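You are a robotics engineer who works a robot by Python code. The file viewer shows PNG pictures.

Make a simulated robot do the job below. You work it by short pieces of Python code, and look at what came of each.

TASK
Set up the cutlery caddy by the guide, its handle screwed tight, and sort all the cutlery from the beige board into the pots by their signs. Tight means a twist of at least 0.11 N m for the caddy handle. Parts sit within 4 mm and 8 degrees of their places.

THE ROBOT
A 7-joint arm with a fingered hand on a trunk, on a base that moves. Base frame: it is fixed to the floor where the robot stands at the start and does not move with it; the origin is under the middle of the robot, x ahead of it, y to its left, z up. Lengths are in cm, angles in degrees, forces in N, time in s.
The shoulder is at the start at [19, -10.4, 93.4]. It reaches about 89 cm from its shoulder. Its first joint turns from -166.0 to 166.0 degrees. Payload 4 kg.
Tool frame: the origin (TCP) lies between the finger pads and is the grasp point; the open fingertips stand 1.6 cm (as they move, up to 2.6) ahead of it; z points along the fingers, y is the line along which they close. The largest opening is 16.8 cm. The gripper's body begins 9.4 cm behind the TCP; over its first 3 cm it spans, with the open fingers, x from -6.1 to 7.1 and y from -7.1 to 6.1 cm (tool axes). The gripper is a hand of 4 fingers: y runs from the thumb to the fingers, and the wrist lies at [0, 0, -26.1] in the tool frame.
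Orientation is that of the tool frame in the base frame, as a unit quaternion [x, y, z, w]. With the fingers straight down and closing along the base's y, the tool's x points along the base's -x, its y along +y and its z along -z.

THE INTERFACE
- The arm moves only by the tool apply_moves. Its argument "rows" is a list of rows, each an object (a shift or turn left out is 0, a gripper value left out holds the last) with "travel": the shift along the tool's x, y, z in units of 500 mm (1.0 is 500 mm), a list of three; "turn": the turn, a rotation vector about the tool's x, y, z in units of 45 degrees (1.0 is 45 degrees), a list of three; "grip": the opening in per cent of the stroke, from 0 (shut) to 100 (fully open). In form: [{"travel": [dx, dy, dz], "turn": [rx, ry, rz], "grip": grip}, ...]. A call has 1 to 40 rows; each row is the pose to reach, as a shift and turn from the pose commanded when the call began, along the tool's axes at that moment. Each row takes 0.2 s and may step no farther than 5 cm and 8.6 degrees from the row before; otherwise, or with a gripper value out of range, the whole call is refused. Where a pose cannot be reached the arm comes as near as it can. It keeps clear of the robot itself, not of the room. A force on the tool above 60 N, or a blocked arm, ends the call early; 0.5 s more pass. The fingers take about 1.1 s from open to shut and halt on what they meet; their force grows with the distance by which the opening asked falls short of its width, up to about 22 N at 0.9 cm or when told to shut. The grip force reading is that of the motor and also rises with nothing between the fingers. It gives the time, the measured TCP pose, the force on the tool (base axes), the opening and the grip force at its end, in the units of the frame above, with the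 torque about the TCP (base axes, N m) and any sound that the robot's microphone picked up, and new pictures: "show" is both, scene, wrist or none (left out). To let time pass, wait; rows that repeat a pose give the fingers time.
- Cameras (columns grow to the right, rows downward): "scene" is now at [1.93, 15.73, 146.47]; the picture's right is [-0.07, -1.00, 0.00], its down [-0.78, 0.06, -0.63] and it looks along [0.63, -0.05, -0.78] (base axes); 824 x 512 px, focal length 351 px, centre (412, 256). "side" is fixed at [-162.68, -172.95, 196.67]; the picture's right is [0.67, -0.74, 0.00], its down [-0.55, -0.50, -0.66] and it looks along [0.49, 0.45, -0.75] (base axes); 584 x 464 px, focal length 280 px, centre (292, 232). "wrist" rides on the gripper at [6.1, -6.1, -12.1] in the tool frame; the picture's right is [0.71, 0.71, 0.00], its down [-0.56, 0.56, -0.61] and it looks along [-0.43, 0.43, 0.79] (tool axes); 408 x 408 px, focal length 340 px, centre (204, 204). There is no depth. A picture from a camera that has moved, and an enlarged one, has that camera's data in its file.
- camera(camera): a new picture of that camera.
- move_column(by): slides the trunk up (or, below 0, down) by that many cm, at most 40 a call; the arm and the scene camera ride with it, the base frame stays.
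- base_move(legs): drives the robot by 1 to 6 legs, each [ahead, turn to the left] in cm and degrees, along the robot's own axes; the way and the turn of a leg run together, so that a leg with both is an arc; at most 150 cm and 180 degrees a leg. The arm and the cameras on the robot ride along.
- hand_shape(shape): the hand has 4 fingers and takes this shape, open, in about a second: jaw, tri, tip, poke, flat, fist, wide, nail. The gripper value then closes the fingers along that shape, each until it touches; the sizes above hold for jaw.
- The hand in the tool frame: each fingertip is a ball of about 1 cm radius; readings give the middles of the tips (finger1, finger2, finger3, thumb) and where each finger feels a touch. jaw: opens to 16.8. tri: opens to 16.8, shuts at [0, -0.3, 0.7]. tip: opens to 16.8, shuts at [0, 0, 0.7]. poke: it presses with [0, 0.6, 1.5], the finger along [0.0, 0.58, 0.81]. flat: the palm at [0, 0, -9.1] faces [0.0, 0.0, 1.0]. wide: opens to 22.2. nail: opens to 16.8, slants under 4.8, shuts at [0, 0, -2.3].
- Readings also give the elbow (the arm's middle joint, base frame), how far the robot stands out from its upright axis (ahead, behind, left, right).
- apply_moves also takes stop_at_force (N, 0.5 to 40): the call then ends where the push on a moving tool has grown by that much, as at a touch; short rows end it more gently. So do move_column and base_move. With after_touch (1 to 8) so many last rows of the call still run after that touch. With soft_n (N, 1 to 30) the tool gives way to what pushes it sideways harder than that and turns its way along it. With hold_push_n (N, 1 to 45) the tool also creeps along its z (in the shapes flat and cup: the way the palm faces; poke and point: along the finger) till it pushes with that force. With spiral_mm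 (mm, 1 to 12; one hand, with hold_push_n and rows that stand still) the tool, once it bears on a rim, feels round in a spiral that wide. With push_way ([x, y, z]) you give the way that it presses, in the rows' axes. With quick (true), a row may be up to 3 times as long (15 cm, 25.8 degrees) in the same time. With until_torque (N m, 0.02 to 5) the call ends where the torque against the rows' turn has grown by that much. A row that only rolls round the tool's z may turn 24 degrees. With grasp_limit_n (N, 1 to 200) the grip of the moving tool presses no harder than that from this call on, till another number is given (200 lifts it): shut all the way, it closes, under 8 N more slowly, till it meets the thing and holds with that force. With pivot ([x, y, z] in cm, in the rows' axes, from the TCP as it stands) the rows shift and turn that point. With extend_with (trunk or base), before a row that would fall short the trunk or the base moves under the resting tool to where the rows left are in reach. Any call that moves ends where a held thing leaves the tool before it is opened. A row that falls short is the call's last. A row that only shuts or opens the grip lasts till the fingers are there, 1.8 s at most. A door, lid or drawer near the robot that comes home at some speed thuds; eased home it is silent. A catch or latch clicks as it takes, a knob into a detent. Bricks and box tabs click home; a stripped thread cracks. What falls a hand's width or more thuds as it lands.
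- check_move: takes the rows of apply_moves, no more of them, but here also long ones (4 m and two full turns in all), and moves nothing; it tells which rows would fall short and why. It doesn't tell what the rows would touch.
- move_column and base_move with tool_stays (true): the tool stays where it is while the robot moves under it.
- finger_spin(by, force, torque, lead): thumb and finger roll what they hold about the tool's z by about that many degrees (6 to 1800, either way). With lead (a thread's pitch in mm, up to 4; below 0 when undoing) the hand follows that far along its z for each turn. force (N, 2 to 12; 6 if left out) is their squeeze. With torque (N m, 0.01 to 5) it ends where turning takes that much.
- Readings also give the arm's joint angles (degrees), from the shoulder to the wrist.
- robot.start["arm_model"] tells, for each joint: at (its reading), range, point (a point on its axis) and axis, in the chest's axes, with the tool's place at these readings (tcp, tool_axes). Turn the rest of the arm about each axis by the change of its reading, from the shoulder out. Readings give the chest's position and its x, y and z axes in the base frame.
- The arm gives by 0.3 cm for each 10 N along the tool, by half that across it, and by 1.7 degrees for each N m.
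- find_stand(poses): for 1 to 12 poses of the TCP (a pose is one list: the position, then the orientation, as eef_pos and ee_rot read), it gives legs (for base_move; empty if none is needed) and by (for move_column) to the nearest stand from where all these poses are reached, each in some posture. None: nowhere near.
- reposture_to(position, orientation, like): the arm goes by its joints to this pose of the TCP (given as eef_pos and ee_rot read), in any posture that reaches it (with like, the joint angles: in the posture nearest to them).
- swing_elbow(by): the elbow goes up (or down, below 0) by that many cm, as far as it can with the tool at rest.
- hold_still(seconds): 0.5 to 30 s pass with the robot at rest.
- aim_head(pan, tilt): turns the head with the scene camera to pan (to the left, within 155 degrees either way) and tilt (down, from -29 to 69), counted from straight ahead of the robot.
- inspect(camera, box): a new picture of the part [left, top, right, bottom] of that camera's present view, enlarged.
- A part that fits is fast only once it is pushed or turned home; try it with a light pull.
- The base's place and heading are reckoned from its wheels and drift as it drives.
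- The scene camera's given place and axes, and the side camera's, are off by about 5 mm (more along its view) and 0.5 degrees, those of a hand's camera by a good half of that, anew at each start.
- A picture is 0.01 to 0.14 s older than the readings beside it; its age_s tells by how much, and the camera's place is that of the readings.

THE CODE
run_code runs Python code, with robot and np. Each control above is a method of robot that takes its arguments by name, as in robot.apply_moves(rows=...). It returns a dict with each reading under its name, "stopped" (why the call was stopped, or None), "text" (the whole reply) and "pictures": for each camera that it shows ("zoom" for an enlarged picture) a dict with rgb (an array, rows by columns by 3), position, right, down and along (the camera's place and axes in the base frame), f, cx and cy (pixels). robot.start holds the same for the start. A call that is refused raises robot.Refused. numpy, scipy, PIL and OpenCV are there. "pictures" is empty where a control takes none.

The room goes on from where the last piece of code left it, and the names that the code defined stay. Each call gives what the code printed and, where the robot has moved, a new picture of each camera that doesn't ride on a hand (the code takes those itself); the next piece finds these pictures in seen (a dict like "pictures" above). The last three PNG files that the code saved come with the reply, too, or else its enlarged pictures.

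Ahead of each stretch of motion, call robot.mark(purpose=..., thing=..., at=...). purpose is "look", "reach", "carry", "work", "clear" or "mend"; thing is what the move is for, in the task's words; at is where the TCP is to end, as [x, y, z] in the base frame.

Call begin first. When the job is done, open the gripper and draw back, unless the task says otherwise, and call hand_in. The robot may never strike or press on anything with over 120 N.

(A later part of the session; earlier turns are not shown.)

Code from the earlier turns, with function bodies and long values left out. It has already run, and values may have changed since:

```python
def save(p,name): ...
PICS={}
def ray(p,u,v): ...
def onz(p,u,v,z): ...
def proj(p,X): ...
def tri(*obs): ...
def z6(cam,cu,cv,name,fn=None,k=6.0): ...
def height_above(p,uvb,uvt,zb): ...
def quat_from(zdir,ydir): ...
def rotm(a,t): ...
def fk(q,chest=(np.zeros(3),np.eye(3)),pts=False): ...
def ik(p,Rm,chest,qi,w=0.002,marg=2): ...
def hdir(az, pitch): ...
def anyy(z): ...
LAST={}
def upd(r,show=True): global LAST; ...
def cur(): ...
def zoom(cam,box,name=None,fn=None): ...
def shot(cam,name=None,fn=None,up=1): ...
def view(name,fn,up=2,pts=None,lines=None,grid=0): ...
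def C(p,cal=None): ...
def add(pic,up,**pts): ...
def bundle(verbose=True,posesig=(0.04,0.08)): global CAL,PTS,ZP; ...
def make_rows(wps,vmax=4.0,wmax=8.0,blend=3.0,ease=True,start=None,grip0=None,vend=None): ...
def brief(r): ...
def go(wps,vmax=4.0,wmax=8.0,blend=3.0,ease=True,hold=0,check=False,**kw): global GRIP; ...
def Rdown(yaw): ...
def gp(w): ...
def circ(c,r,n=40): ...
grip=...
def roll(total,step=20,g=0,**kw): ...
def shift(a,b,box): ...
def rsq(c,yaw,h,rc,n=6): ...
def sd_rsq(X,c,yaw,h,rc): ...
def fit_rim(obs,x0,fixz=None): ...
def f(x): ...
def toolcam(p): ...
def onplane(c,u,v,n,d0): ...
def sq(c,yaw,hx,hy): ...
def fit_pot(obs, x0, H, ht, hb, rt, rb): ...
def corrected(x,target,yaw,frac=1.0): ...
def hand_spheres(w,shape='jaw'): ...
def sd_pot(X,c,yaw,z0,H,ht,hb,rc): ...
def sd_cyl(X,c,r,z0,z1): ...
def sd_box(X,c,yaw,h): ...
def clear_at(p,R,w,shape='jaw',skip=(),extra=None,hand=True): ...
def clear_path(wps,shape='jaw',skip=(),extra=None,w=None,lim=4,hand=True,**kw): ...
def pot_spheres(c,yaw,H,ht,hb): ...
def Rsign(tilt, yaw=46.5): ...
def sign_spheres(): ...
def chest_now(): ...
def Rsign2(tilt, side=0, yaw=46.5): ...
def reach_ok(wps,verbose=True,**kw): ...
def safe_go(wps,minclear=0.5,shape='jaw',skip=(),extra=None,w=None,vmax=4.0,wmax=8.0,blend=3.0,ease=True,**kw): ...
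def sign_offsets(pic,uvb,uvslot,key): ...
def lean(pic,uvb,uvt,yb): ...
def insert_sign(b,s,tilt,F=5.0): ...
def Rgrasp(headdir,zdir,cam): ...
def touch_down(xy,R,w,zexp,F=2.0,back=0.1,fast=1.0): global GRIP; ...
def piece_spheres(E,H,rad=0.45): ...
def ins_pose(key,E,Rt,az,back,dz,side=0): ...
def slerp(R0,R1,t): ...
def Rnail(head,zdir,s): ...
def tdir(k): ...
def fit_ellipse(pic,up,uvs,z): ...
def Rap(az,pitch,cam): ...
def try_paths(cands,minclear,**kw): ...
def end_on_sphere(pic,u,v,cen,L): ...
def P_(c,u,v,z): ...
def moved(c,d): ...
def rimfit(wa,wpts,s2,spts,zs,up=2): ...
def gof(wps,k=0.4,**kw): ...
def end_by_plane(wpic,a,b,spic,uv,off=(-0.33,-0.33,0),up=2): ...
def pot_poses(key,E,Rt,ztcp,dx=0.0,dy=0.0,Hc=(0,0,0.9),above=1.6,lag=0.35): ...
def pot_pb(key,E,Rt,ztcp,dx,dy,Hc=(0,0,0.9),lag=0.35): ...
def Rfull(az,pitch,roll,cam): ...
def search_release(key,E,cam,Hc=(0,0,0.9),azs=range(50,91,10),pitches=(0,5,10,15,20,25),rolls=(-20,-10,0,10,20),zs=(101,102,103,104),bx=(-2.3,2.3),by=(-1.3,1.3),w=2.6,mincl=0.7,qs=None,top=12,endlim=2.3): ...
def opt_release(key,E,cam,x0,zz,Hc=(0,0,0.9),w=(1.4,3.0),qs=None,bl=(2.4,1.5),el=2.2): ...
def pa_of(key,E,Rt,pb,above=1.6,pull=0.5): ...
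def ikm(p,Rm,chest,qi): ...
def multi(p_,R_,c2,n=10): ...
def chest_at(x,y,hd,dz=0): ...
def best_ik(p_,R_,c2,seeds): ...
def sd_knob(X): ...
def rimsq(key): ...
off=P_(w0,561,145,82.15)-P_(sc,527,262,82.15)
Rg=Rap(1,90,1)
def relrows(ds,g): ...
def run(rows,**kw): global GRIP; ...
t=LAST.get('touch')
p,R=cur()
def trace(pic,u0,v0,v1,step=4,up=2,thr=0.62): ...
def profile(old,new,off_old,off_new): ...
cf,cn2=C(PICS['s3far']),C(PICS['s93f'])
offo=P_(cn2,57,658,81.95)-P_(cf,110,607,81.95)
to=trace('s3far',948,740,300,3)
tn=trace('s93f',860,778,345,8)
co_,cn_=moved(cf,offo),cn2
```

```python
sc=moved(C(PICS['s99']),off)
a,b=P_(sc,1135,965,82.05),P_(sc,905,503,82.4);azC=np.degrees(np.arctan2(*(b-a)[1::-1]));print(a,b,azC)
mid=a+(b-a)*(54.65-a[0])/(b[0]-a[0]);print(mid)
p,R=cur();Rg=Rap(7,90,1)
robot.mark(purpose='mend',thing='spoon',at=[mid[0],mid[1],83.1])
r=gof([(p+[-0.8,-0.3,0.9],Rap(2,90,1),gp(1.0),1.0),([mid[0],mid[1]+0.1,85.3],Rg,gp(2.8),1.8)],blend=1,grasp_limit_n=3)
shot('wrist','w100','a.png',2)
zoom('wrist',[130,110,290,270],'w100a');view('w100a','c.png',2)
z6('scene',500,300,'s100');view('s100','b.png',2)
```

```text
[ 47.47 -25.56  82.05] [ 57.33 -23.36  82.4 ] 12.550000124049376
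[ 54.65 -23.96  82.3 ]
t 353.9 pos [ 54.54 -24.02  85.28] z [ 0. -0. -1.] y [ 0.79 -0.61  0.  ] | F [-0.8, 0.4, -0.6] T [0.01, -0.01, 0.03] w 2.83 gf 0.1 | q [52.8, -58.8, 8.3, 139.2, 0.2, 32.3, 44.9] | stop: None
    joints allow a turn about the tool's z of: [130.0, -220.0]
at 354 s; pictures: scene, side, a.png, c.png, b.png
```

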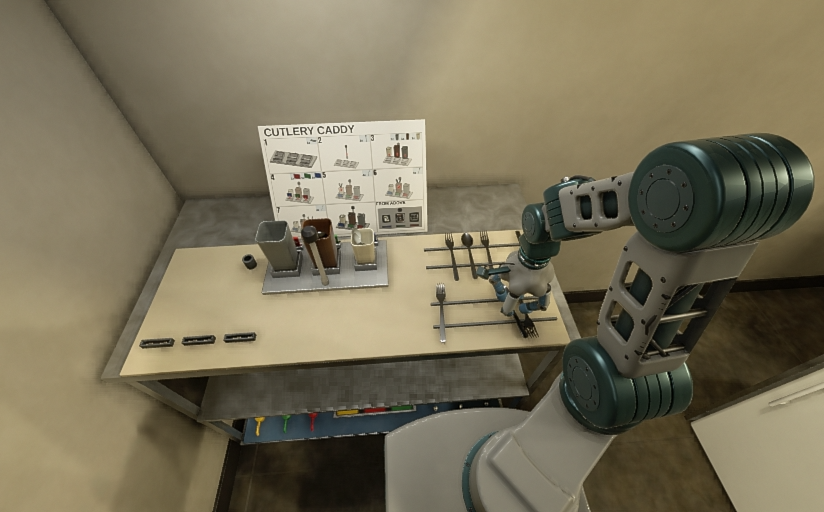

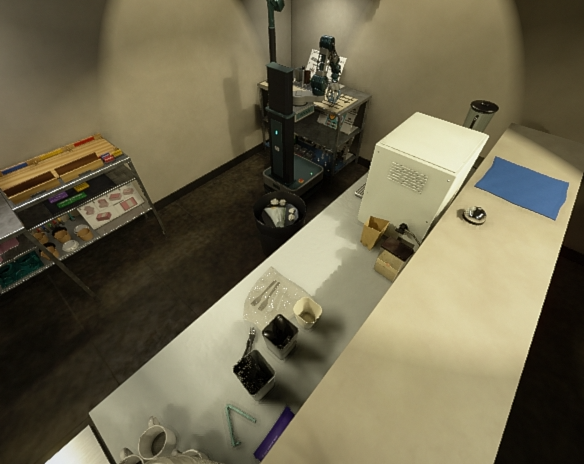

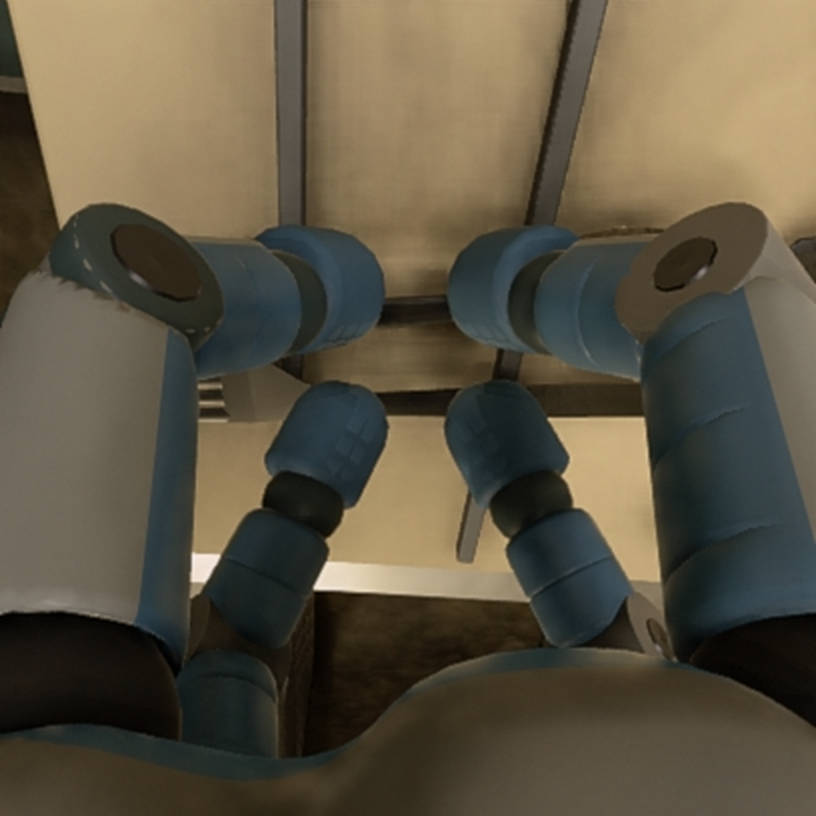

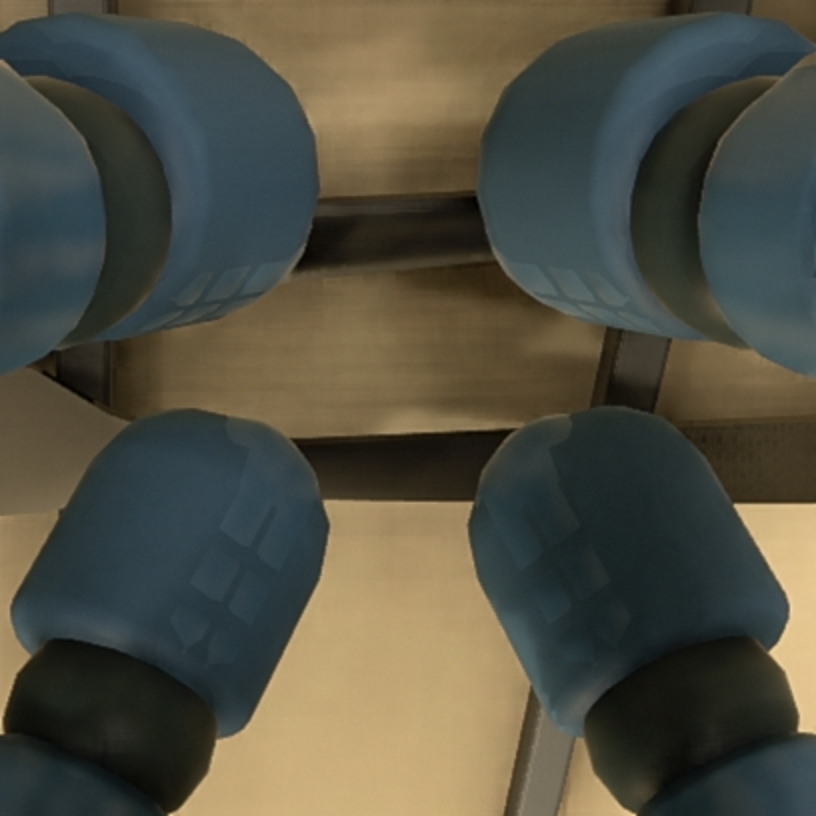

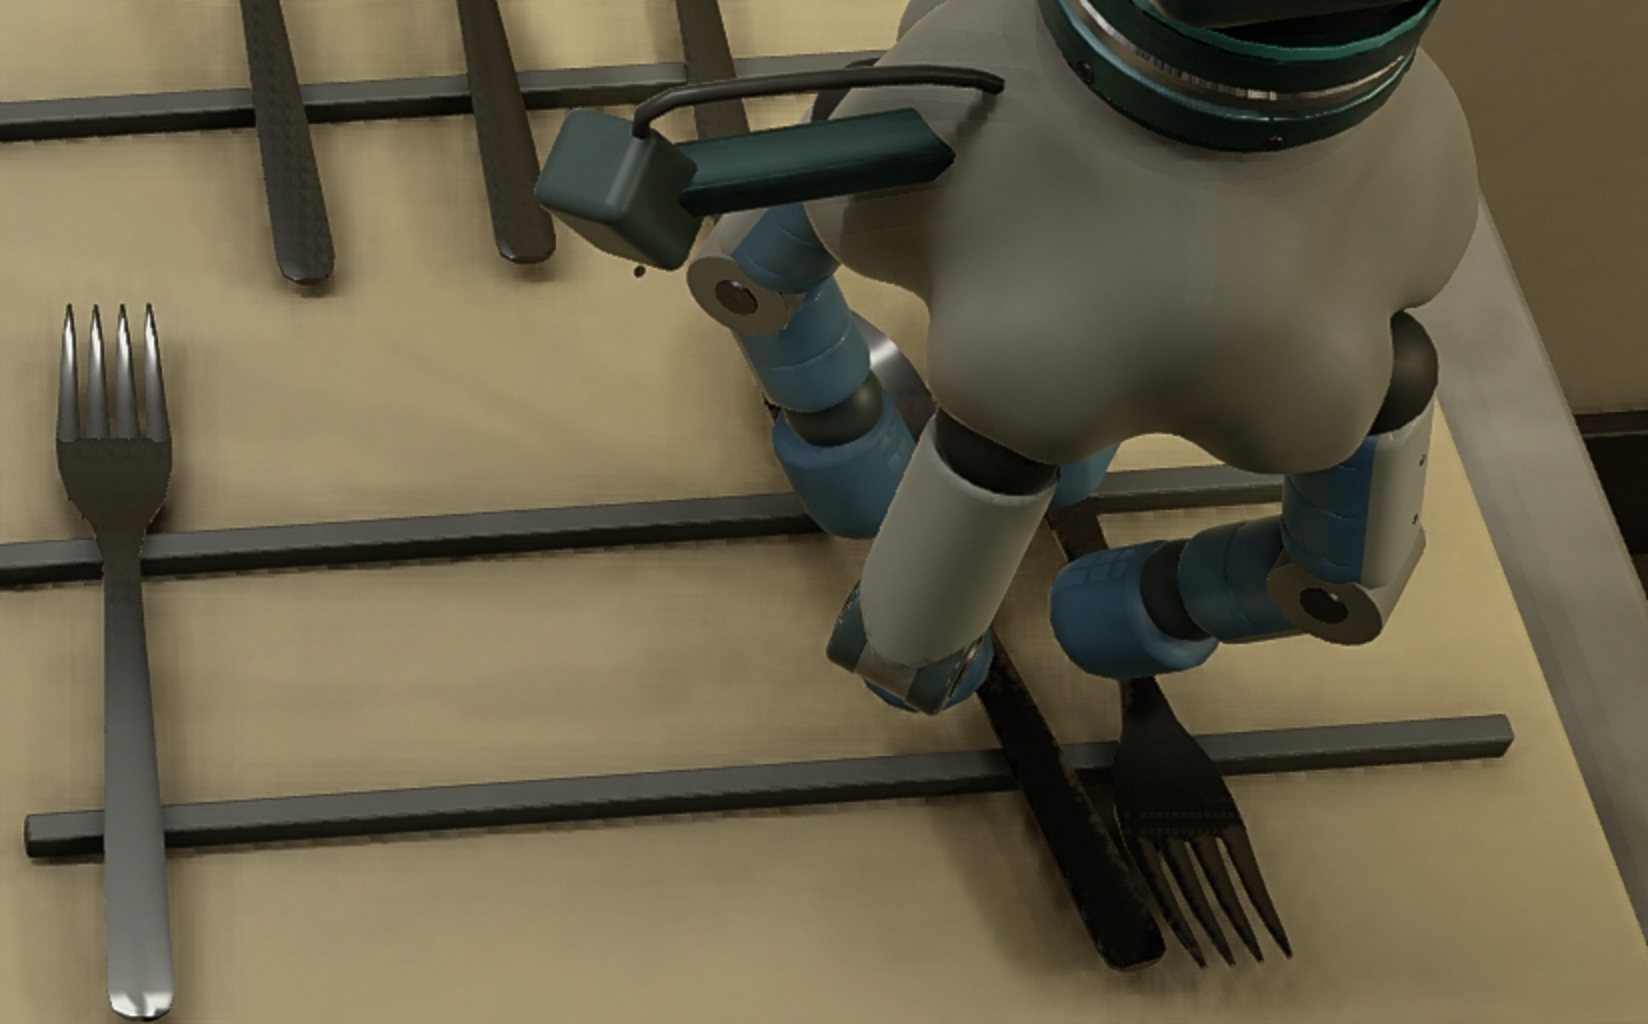

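```python
wa=C(PICS['w100a']);w0=C(PICS['w100'])
print('spoon near edge',P_(wa,330,200,82.2),P_(wa,470,193,82.25),' far edge',P_(wa,300,273,82.4),P_(wa,490,262,82.45))
print('fork near edge',P_(wa,300,439,82.2),P_(wa,500,430,82.15),P_(wa,120,418,82.1),' far',P_(wa,330,500,82.4))
print('rails',P_(wa,108,360,81.95),P_(w0,305,100,81.95),P_(wa,612,385,81.95),P_(w0,559,100,81.95))
sc=moved(C(PICS['s99']),off)
print('scene fork neck',P_(sc,1138,685,82.3),P_(sc,1090,560,82.2),' spoon',P_(sc,1000,690,82.25),P_(sc,945,580,82.37))
```

```text
spoon near edge [ 54.16 -23.81  82.2 ] [ 55.5  -23.54  82.25]  far edge [ 53.94 -24.55  82.4 ] [ 55.79 -24.16  82.45]
fork near edge [ 54.15 -26.76  82.2 ] [ 56.29 -26.41  82.15] [ 52.19 -26.8   82.1 ]  far [ 54.55 -27.41  82.4 ]
rails [ 52.02 -26.16  81.95] [ 51.88 -19.46  81.95] [ 57.43 -25.81  81.95] [ 57.21 -18.79  81.95]
scene fork neck [ 53.12 -26.99  82.3 ] [ 55.98 -26.79  82.2 ]  spoon [ 53.17 -24.33  82.25] [ 55.57 -23.77  82.37]
at 354 s; pictures: none, as the robot has not moved
```

```python
tg=np.array([54.68,-23.93]);Rg=Rap(9,90,1)
robot.mark(purpose='mend',thing='spoon',at=[*tg,83.1])
r=touch_down(tg,Rg,2.7,83.05,F=2.0,back=0.03,fast=1.4)
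print(r['fingertips'])
zoom('wrist',[110,80,310,280],'w101');view('w101','a.png',2)
if cur()[0][2]<83.3:
    r=grip(0,n=3,grasp_limit_n=3)
    zoom('wrist',[110,80,310,280],'w102');view('w102','b.png',2)
z6('scene',500,300,'s102');view('s102','c.png',2)
```

```text
t 356.1 pos [ 54.63 -23.86  83.87] z [-0.01  0.   -1.  ] y [ 0.81 -0.59 -0.01] | F [0.5, -0.6, 0.2] T [-0.02, -0.02, 0.0] w 2.71 gf 0.1 | q [56.3, -62.9, 13.5, 136.7, -0.2, 30.1, 44.3] | stop: None
    joints allow a turn about the tool's z of: [130.0, -220.0]
    a touch in row 5; it went on from row 11
[[2.29, 0.0, 0.66], [-0.03, 2.32, 0.63], [-2.25, -0.09, 0.74], [0.02, -2.21, 0.69]]
at 356 s; pictures: scene, side, a.png, c.png
```

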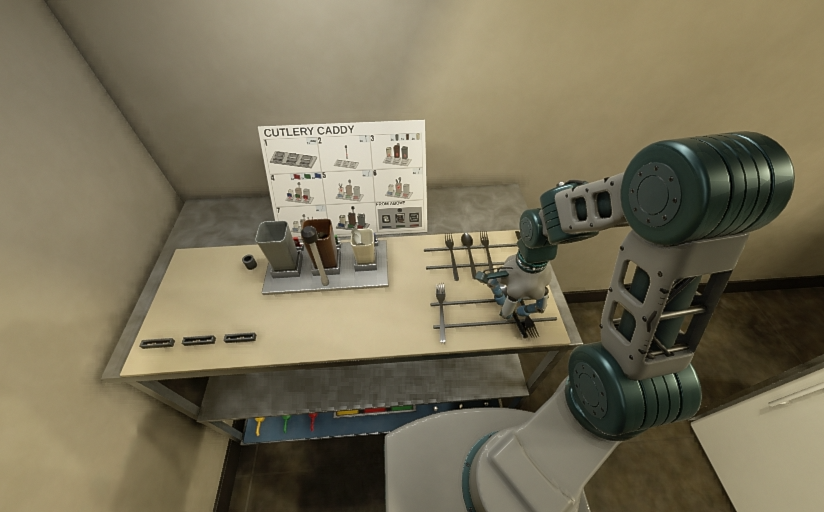

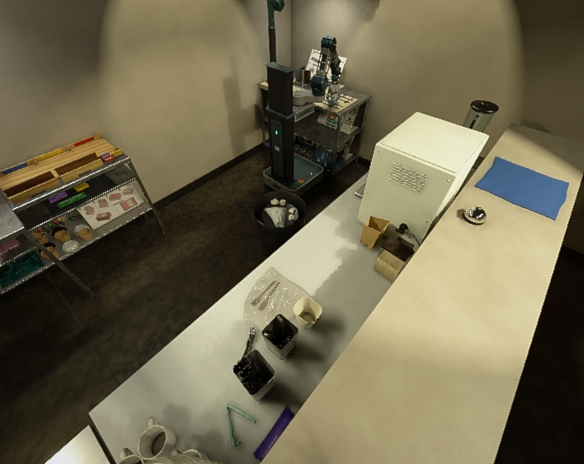

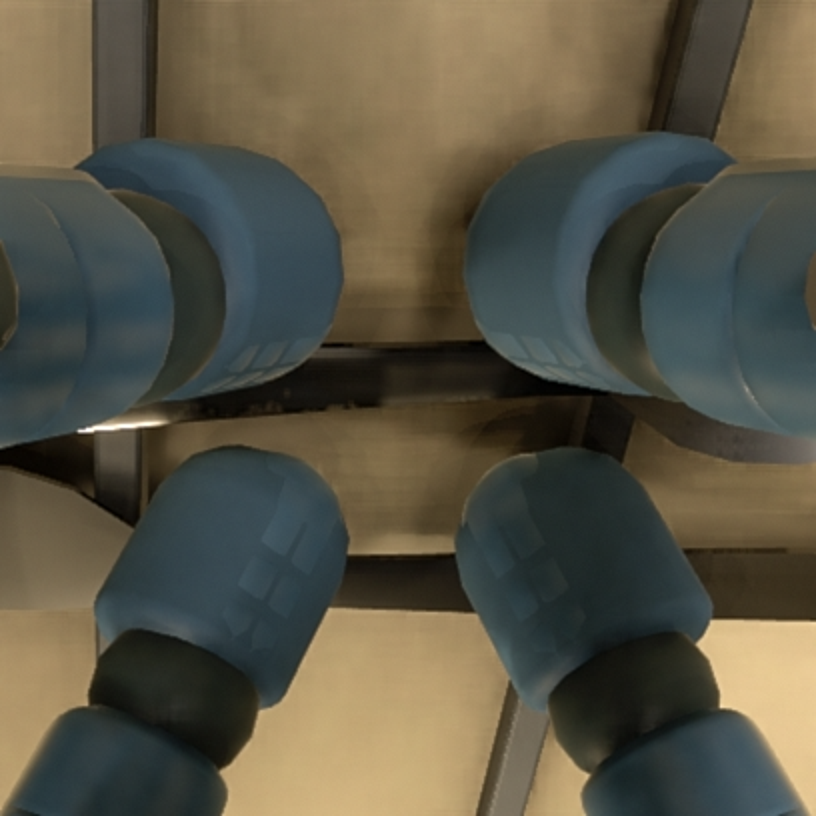

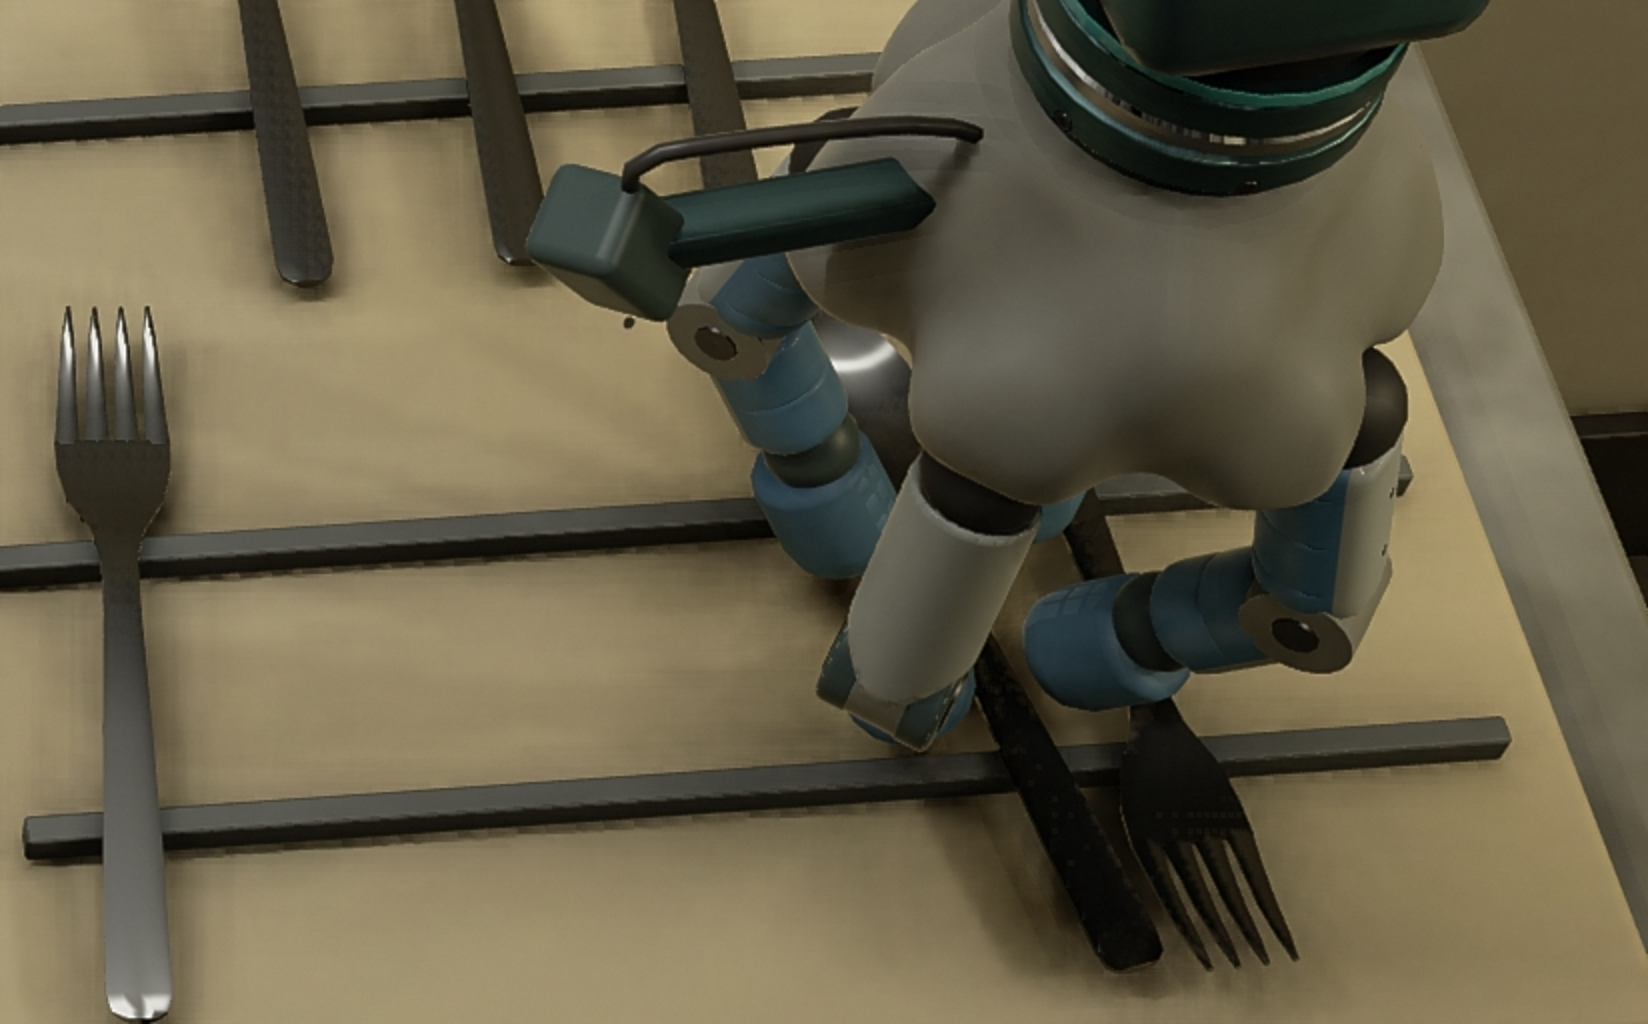

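```python
Rg=Rap(6,90,1)
r=go([([54.65,-24.55,83.85],Rap(8,90,1),gp(2.7),0.35),([54.68,-23.95,83.8],Rg,gp(2.35),0.35)],blend=0,ease=False,stop_at_force=4)
r=touch_down([54.68,-23.95],Rg,2.35,83.05,F=2.5,back=0.03,fast=0.55)
print(r['fingertips'])
zoom('wrist',[110,80,310,280],'w103');view('w103','a.png',2)
z6('scene',500,300,'s103');view('s103','c.png',2)
```

```text
t 357.5 pos [ 54.72 -24.05  83.76] z [ 0.  0. -1.] y [ 0.78 -0.63  0.  ] | F [0.9, 1.0, 0.9] T [0.01, -0.02, 0.02] w 2.52 gf 0.0 | q [56.1, -62.5, 13.4, 137.2, -0.2, 29.3, 46.8] | stop: None
    joints allow a turn about the tool's z of: [130.0, -220.0]
t 359.3 pos [ 54.72 -23.92  83.15] z [-0.  0. -1.] y [ 0.78 -0.63 -0.  ] | F [-1.8, 0.1, 1.3] T [0.0, 0.03, -0.01] w 2.35 gf 0.1 | q [55.9, -62.4, 14.5, 137.4, -0.2, 28.0, 46.9] | stop: None
    touch: [-, [0.61, 2.68, 1.14], -, -]
    joints allow a turn about the tool's z of: [130.0, -220.0]
    a touch in row 4; it went on from row 7
[[2.09, 0.01, 0.67], [0.04, 2.04, 0.58], [-2.15, -0.07, 0.61], [0.01, -2.09, 0.7]]
at 359 s; pictures: scene, side, a.png, c.png
```

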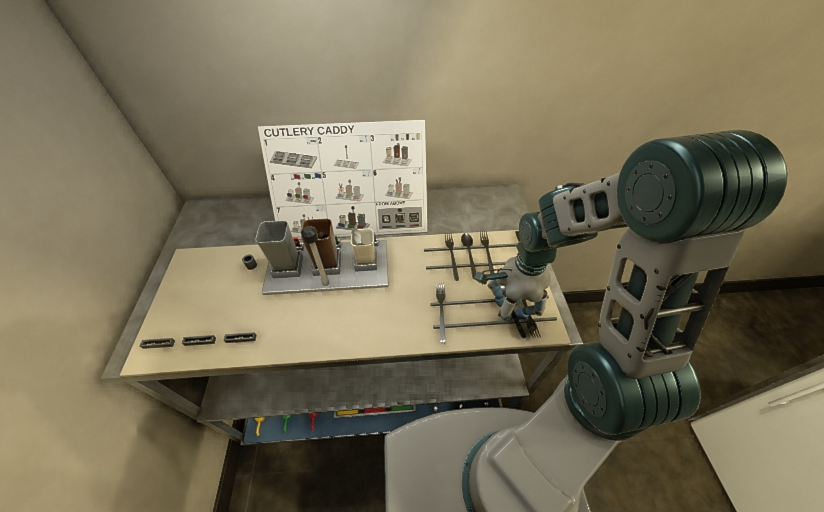

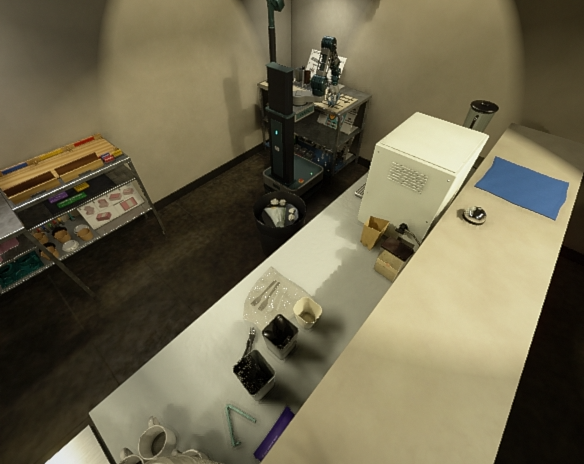

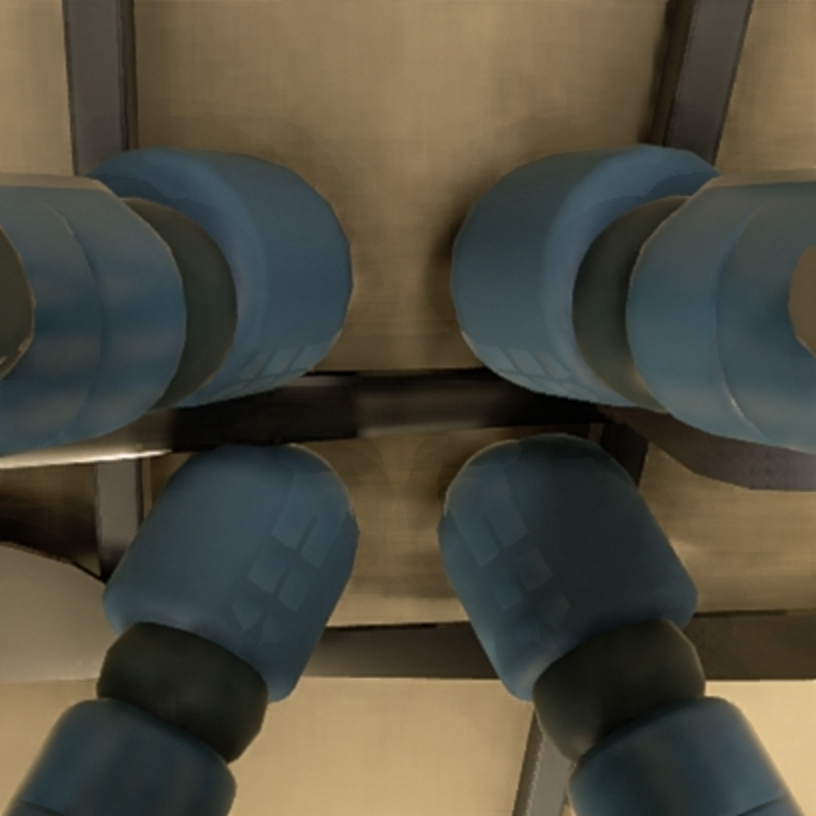

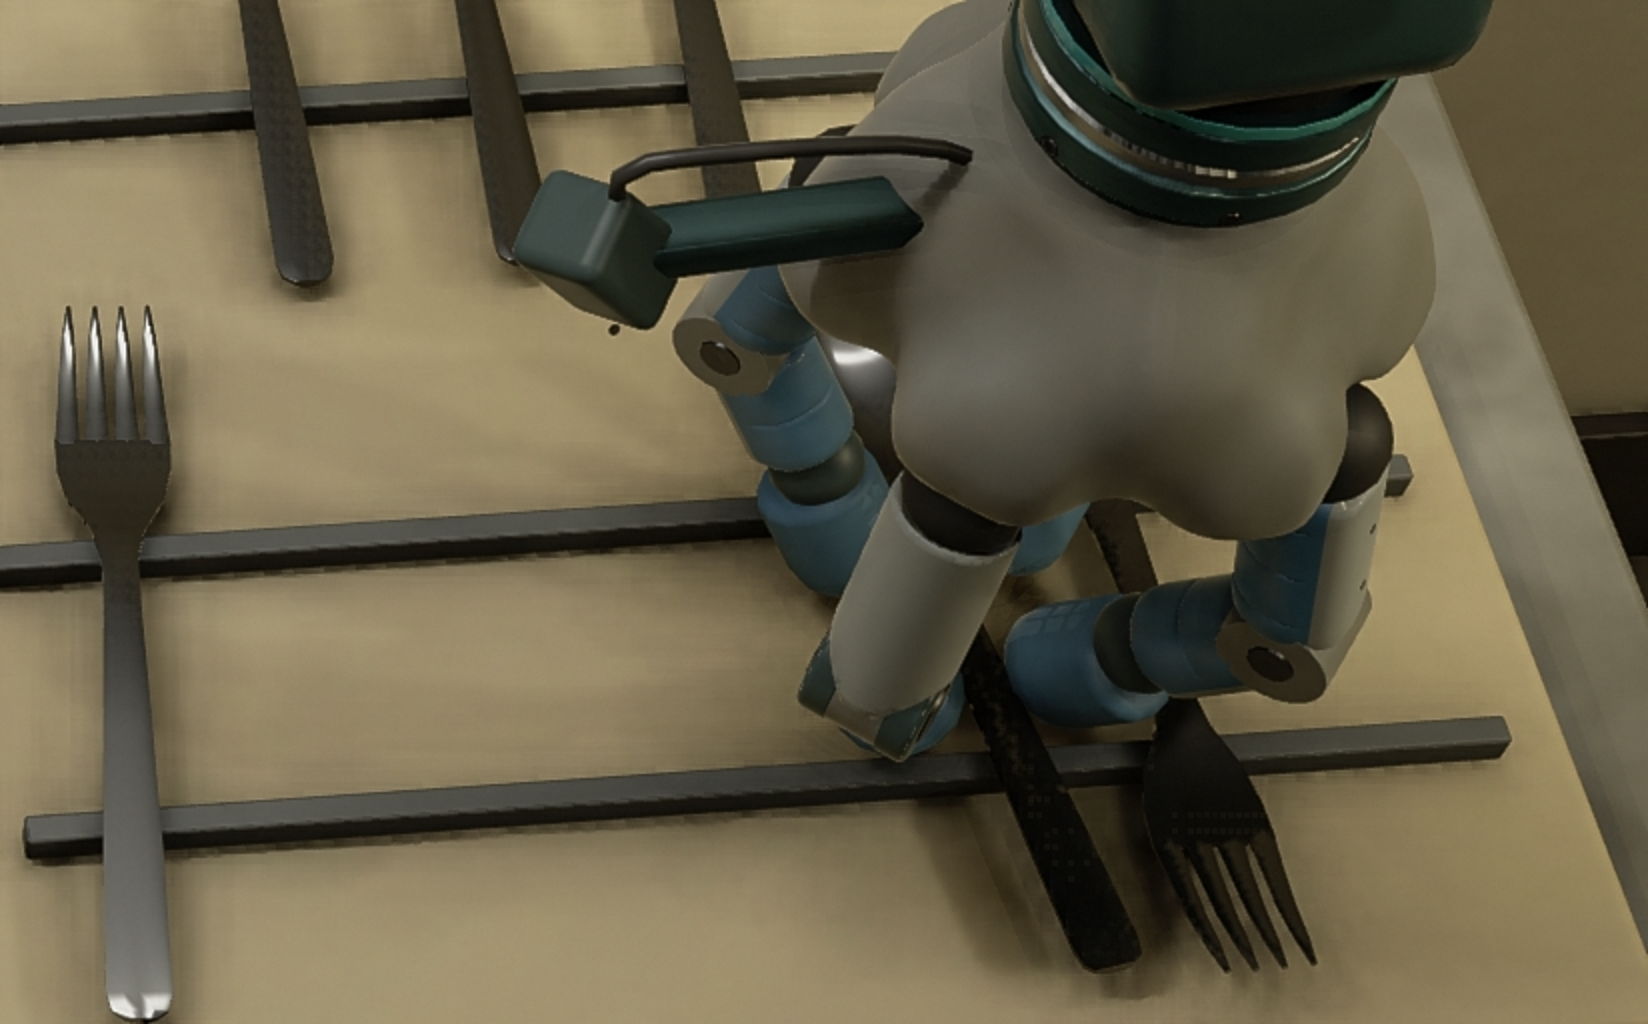

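```python
r=run(relrows([[-0.1,0,-0.03],[-0.1,0,-0.06]]+[[-0.1,0,-0.06]]*4,0),grasp_limit_n=3)
zoom('wrist',[110,80,310,280],'w104');view('w104','a.png',2)
z6('scene',500,300,'s104');view('s104','c.png',2)
```

```text
t 360.6 pos [ 54.6  -23.89  83.29] z [-0.  0. -1.] y [ 0.78 -0.63 -0.  ] | F [0.6, -0.2, 2.2] T [-0.01, 0.03, 0.0] w 1.53 gf 3.2 | q [55.9, -62.5, 14.4, 137.6, -0.2, 27.8, 46.9] | stop: None
    mean force: [0.51, 0.2, 1.68]
    touch: [[1.15, 0.45, 0.77], [0.56, 1.06, 0.8], [-1.24, -0.42, 0.81], [-0.46, -1.15, 0.83]]
    joints allow a turn about the tool's z of: [130.0, -220.0]
[[1.7, 0.03, 0.64], [-0.02, 1.59, 0.76], [-1.71, 0.06, 0.63], [0.06, -1.68, 0.65]]
at 361 s; pictures: scene, side, a.png, c.png
```

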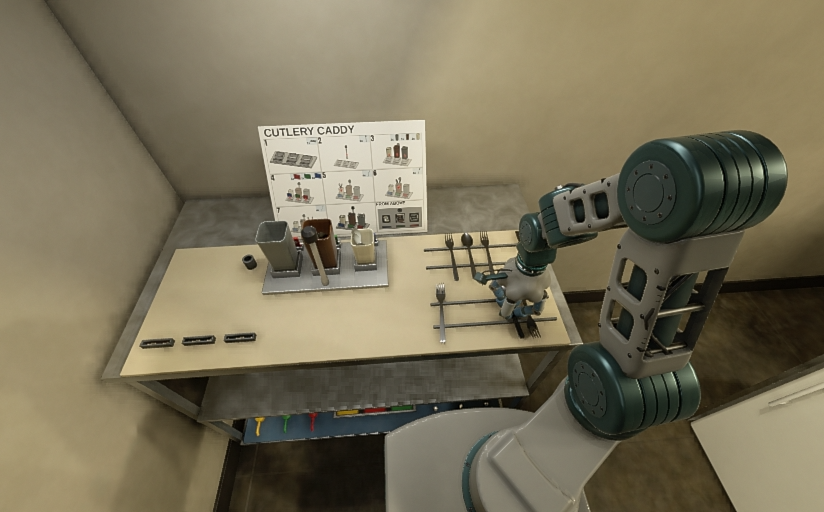

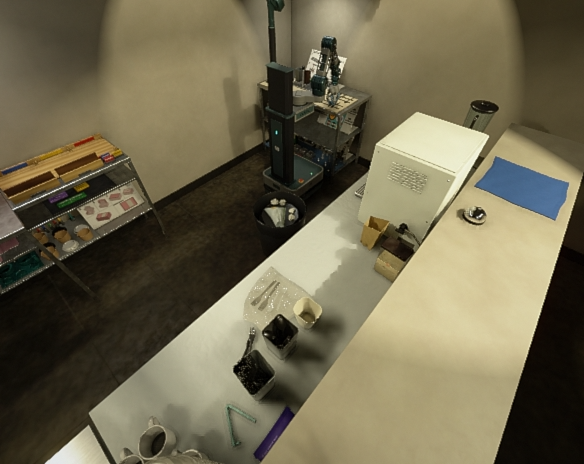

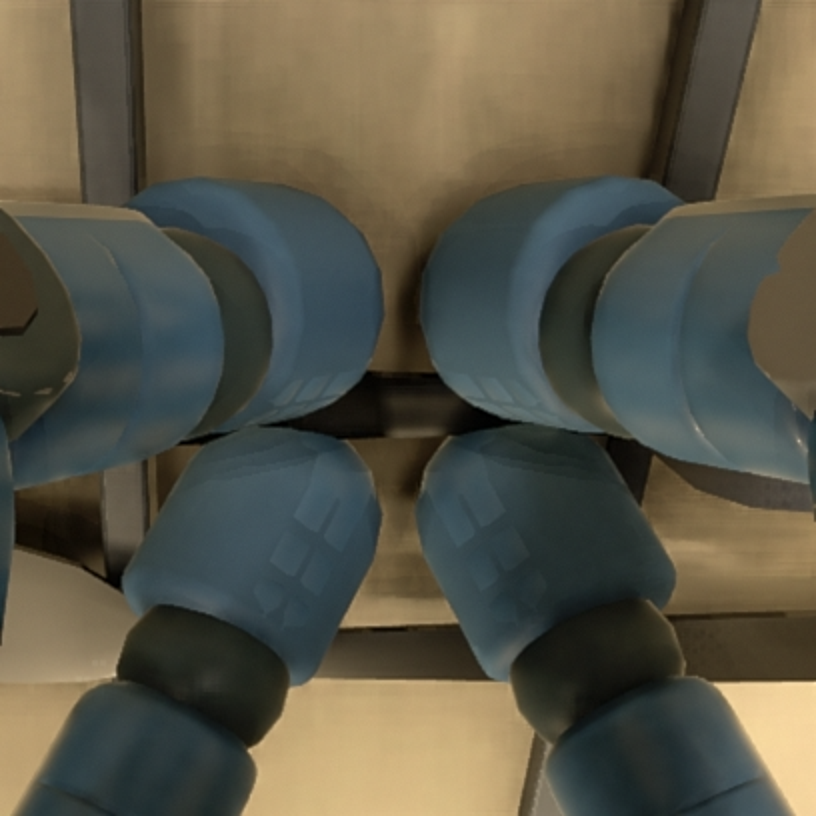

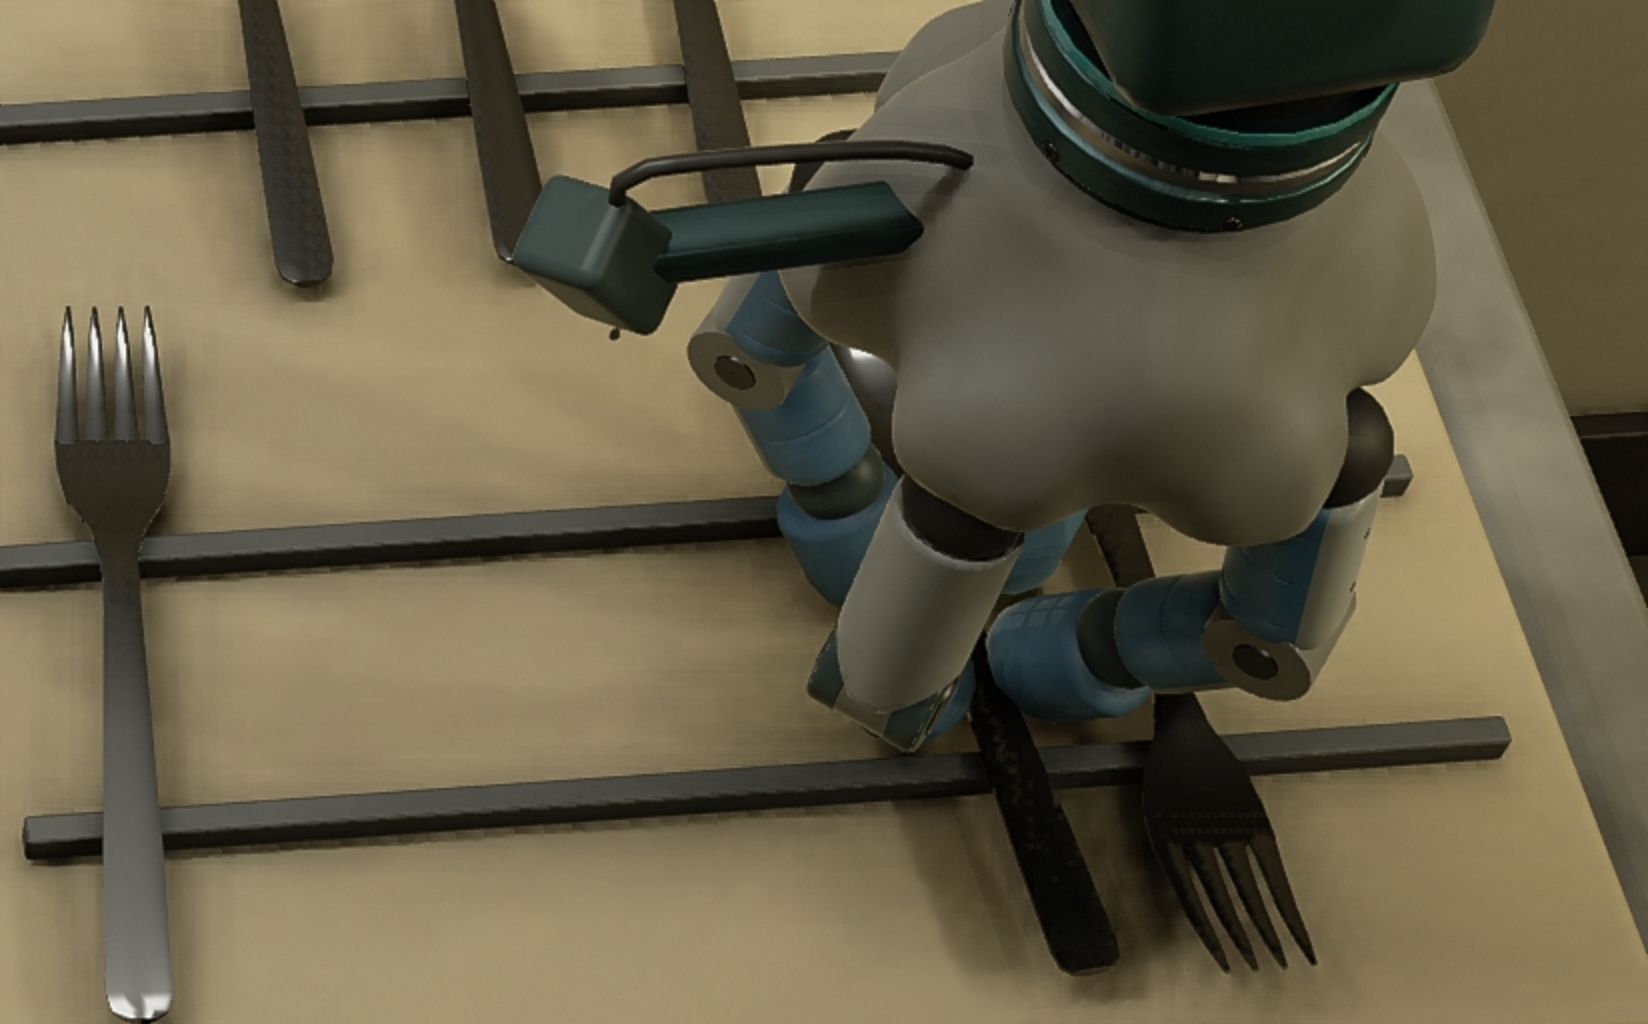

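```python
p,R=cur()
robot.mark(purpose='carry',thing='spoon',at=[70.3,19.5,100.0])
r=go([(p+[0,0,0.8],Rg,0,0.5),(p+[0.5,0.8,2.8],Rg,0,1.0)],blend=1,grasp_limit_n=4.5);print(r['fingertips'])
shot('wrist','w105','a.png',2)
z6('scene',510,300,'s105');view('s105','b.png',2)
```

```text
t 362.1 pos [ 55.22 -23.15  86.04] z [ 0.  0. -1.] y [ 0.78 -0.63  0.  ] | F [0.9, -0.7, -0.2] T [0.01, 0.01, 0.06] w 1.31 gf 4.4 | q [54.6, -62.4, 9.3, 136.3, -0.2, 34.3, 48.1] | stop: None
    touch: [-, -, -, [-0.18, -0.93, 0.93]]
    joints allow a turn about the tool's z of: [130.0, -220.0]
[[1.16, -0.01, 0.53], [0.02, 1.17, 0.51], [-1.17, -0.07, 0.45], [-0.01, -1.27, 0.57]]
at 362 s; pictures: scene, side, a.png, b.png
```

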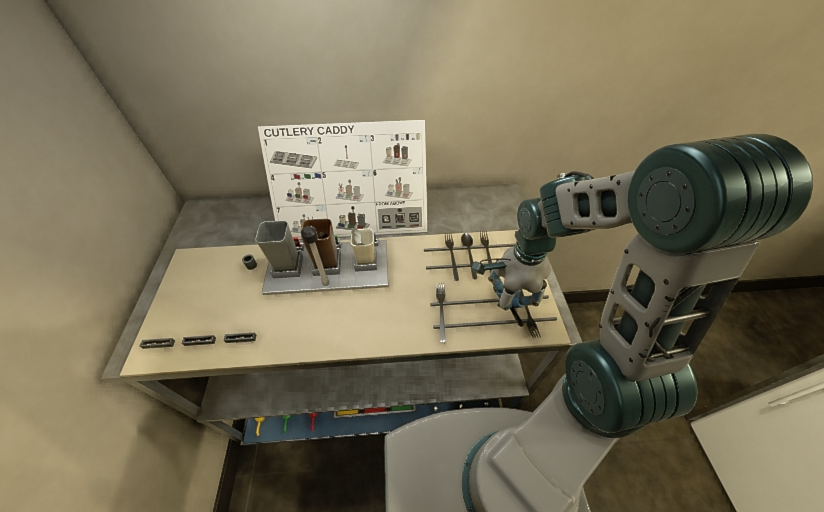

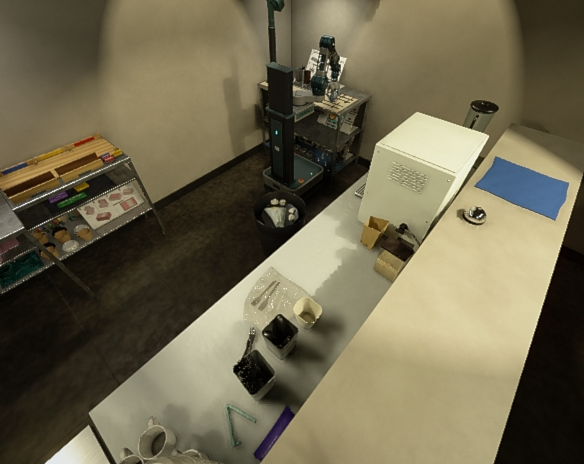

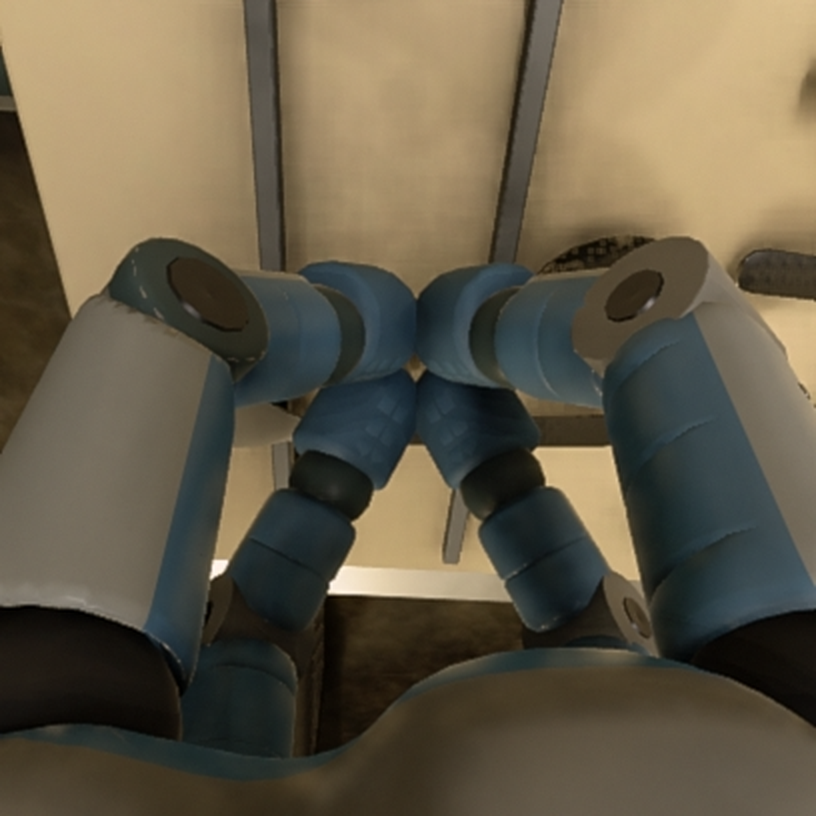

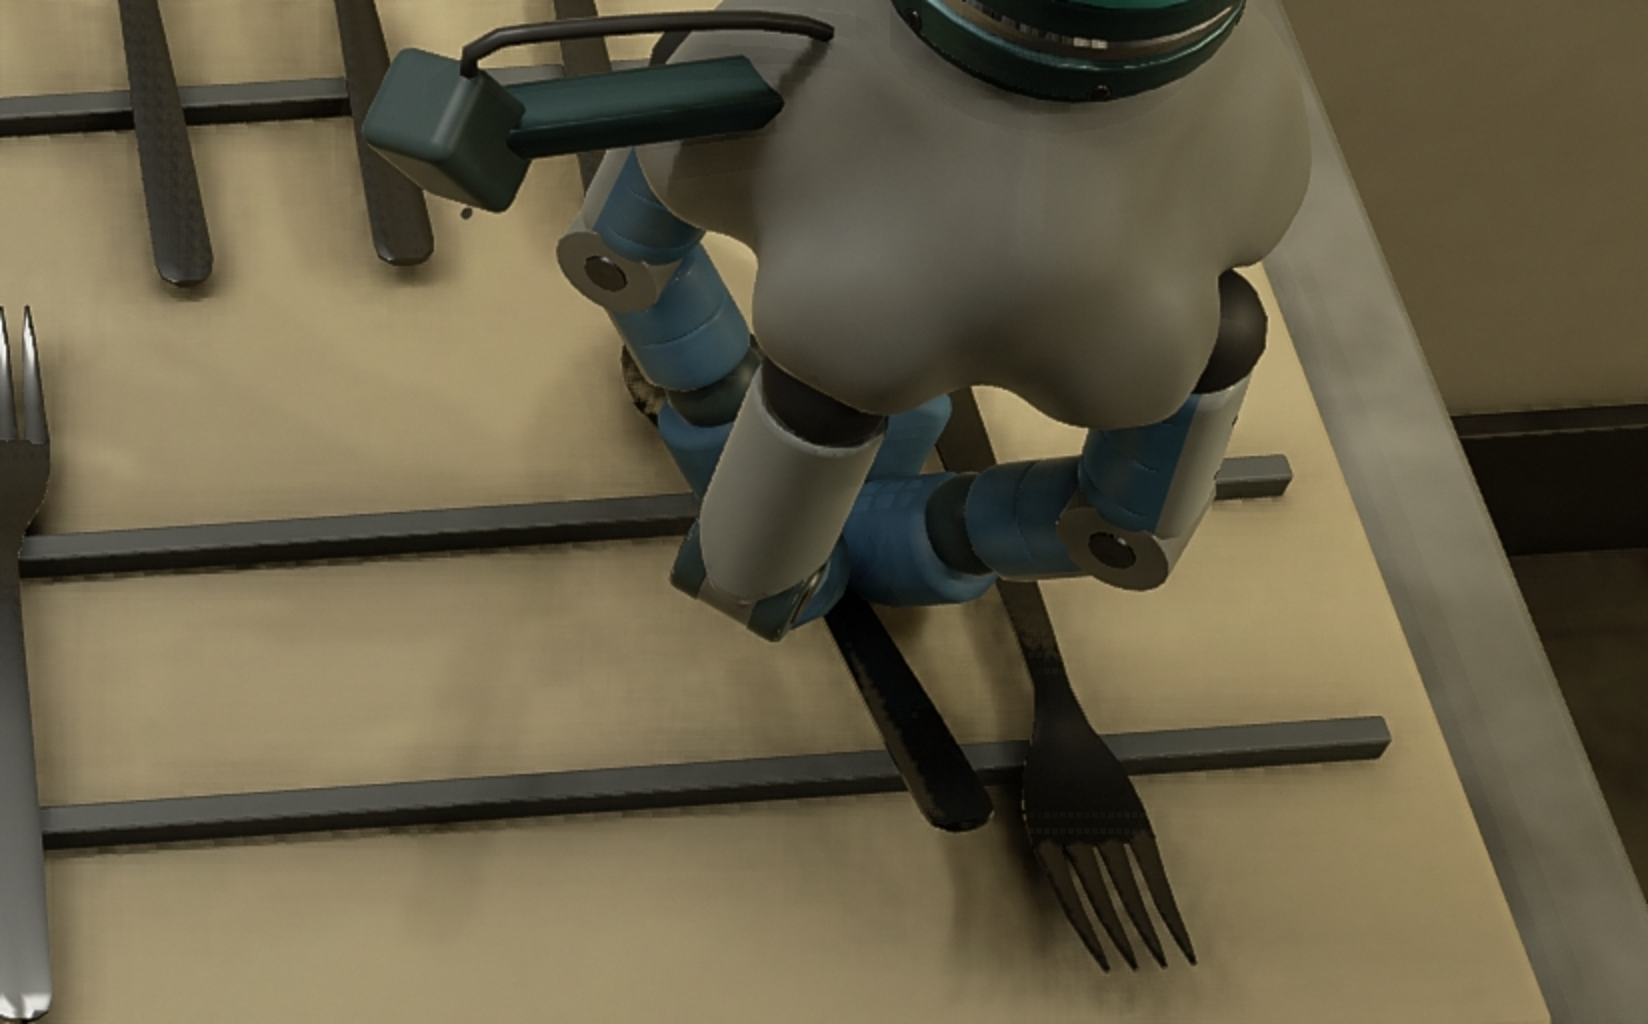

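```python
p,R=cur()
robot.mark(purpose='mend',thing='spoon',at=[54.8,-23.2,83.7])
r=go([([54.8,-23.2,83.75],Rg,0,0.6)],blend=0,ease=False,stop_at_force=3)
p,R=cur()
r=go([(p+[0,0,0.05],Rg,gp(2.0),0.03),(p+[0.3,0.1,1.3],Rg,gp(2.4),0.6),([59.0,-22.2,86.0],Rap(7,101,1),gp(3.6),1.5)],blend=1,ease=False,grasp_limit_n=2.5)
shot('wrist','w106','a.png',2)
z6('scene',500,300,'s106');view('s106','b.png',2)
print(cur()[1].as_matrix().round(2))
```

```text
t 363.7 pos [ 54.82 -23.26  83.96] z [ 0.  0. -1.] y [ 0.78 -0.63  0.  ] | F [0.7, 0.2, 0.7] T [0.02, 0.0, -0.02] w 0.67 gf 4.7 | q [54.5, -62.2, 12.5, 137.9, -0.2, 29.4, 48.1] | stop: stopped in row 4: the held thing left the tool; the commanded pose is now the measured one
    joints allow a turn about the tool's z of: [130.0, -220.0]
    stopped in row 4: the held thing left the tool; the commanded pose is now the measured one
t 365.6 pos [ 58.94 -22.27  85.97] z [-0.19 -0.02 -0.98] y [ 0.77 -0.62 -0.14] | F [0.6, -1.3, -0.1] T [0.02, 0.05, 0.03] w 3.59 gf 0.0 | q [46.8, -52.7, 21.5, 119.2, -0.4, 50.4, 45.6] | stop: None
    joints allow a turn about the tool's z of: [140.0, -220.0]
[[ 0.61  0.77 -0.19]
 [ 0.79 -0.62 -0.02]
 [-0.13 -0.14 -0.98]]
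at 366 s; pictures: scene, side, a.png, b.png
```

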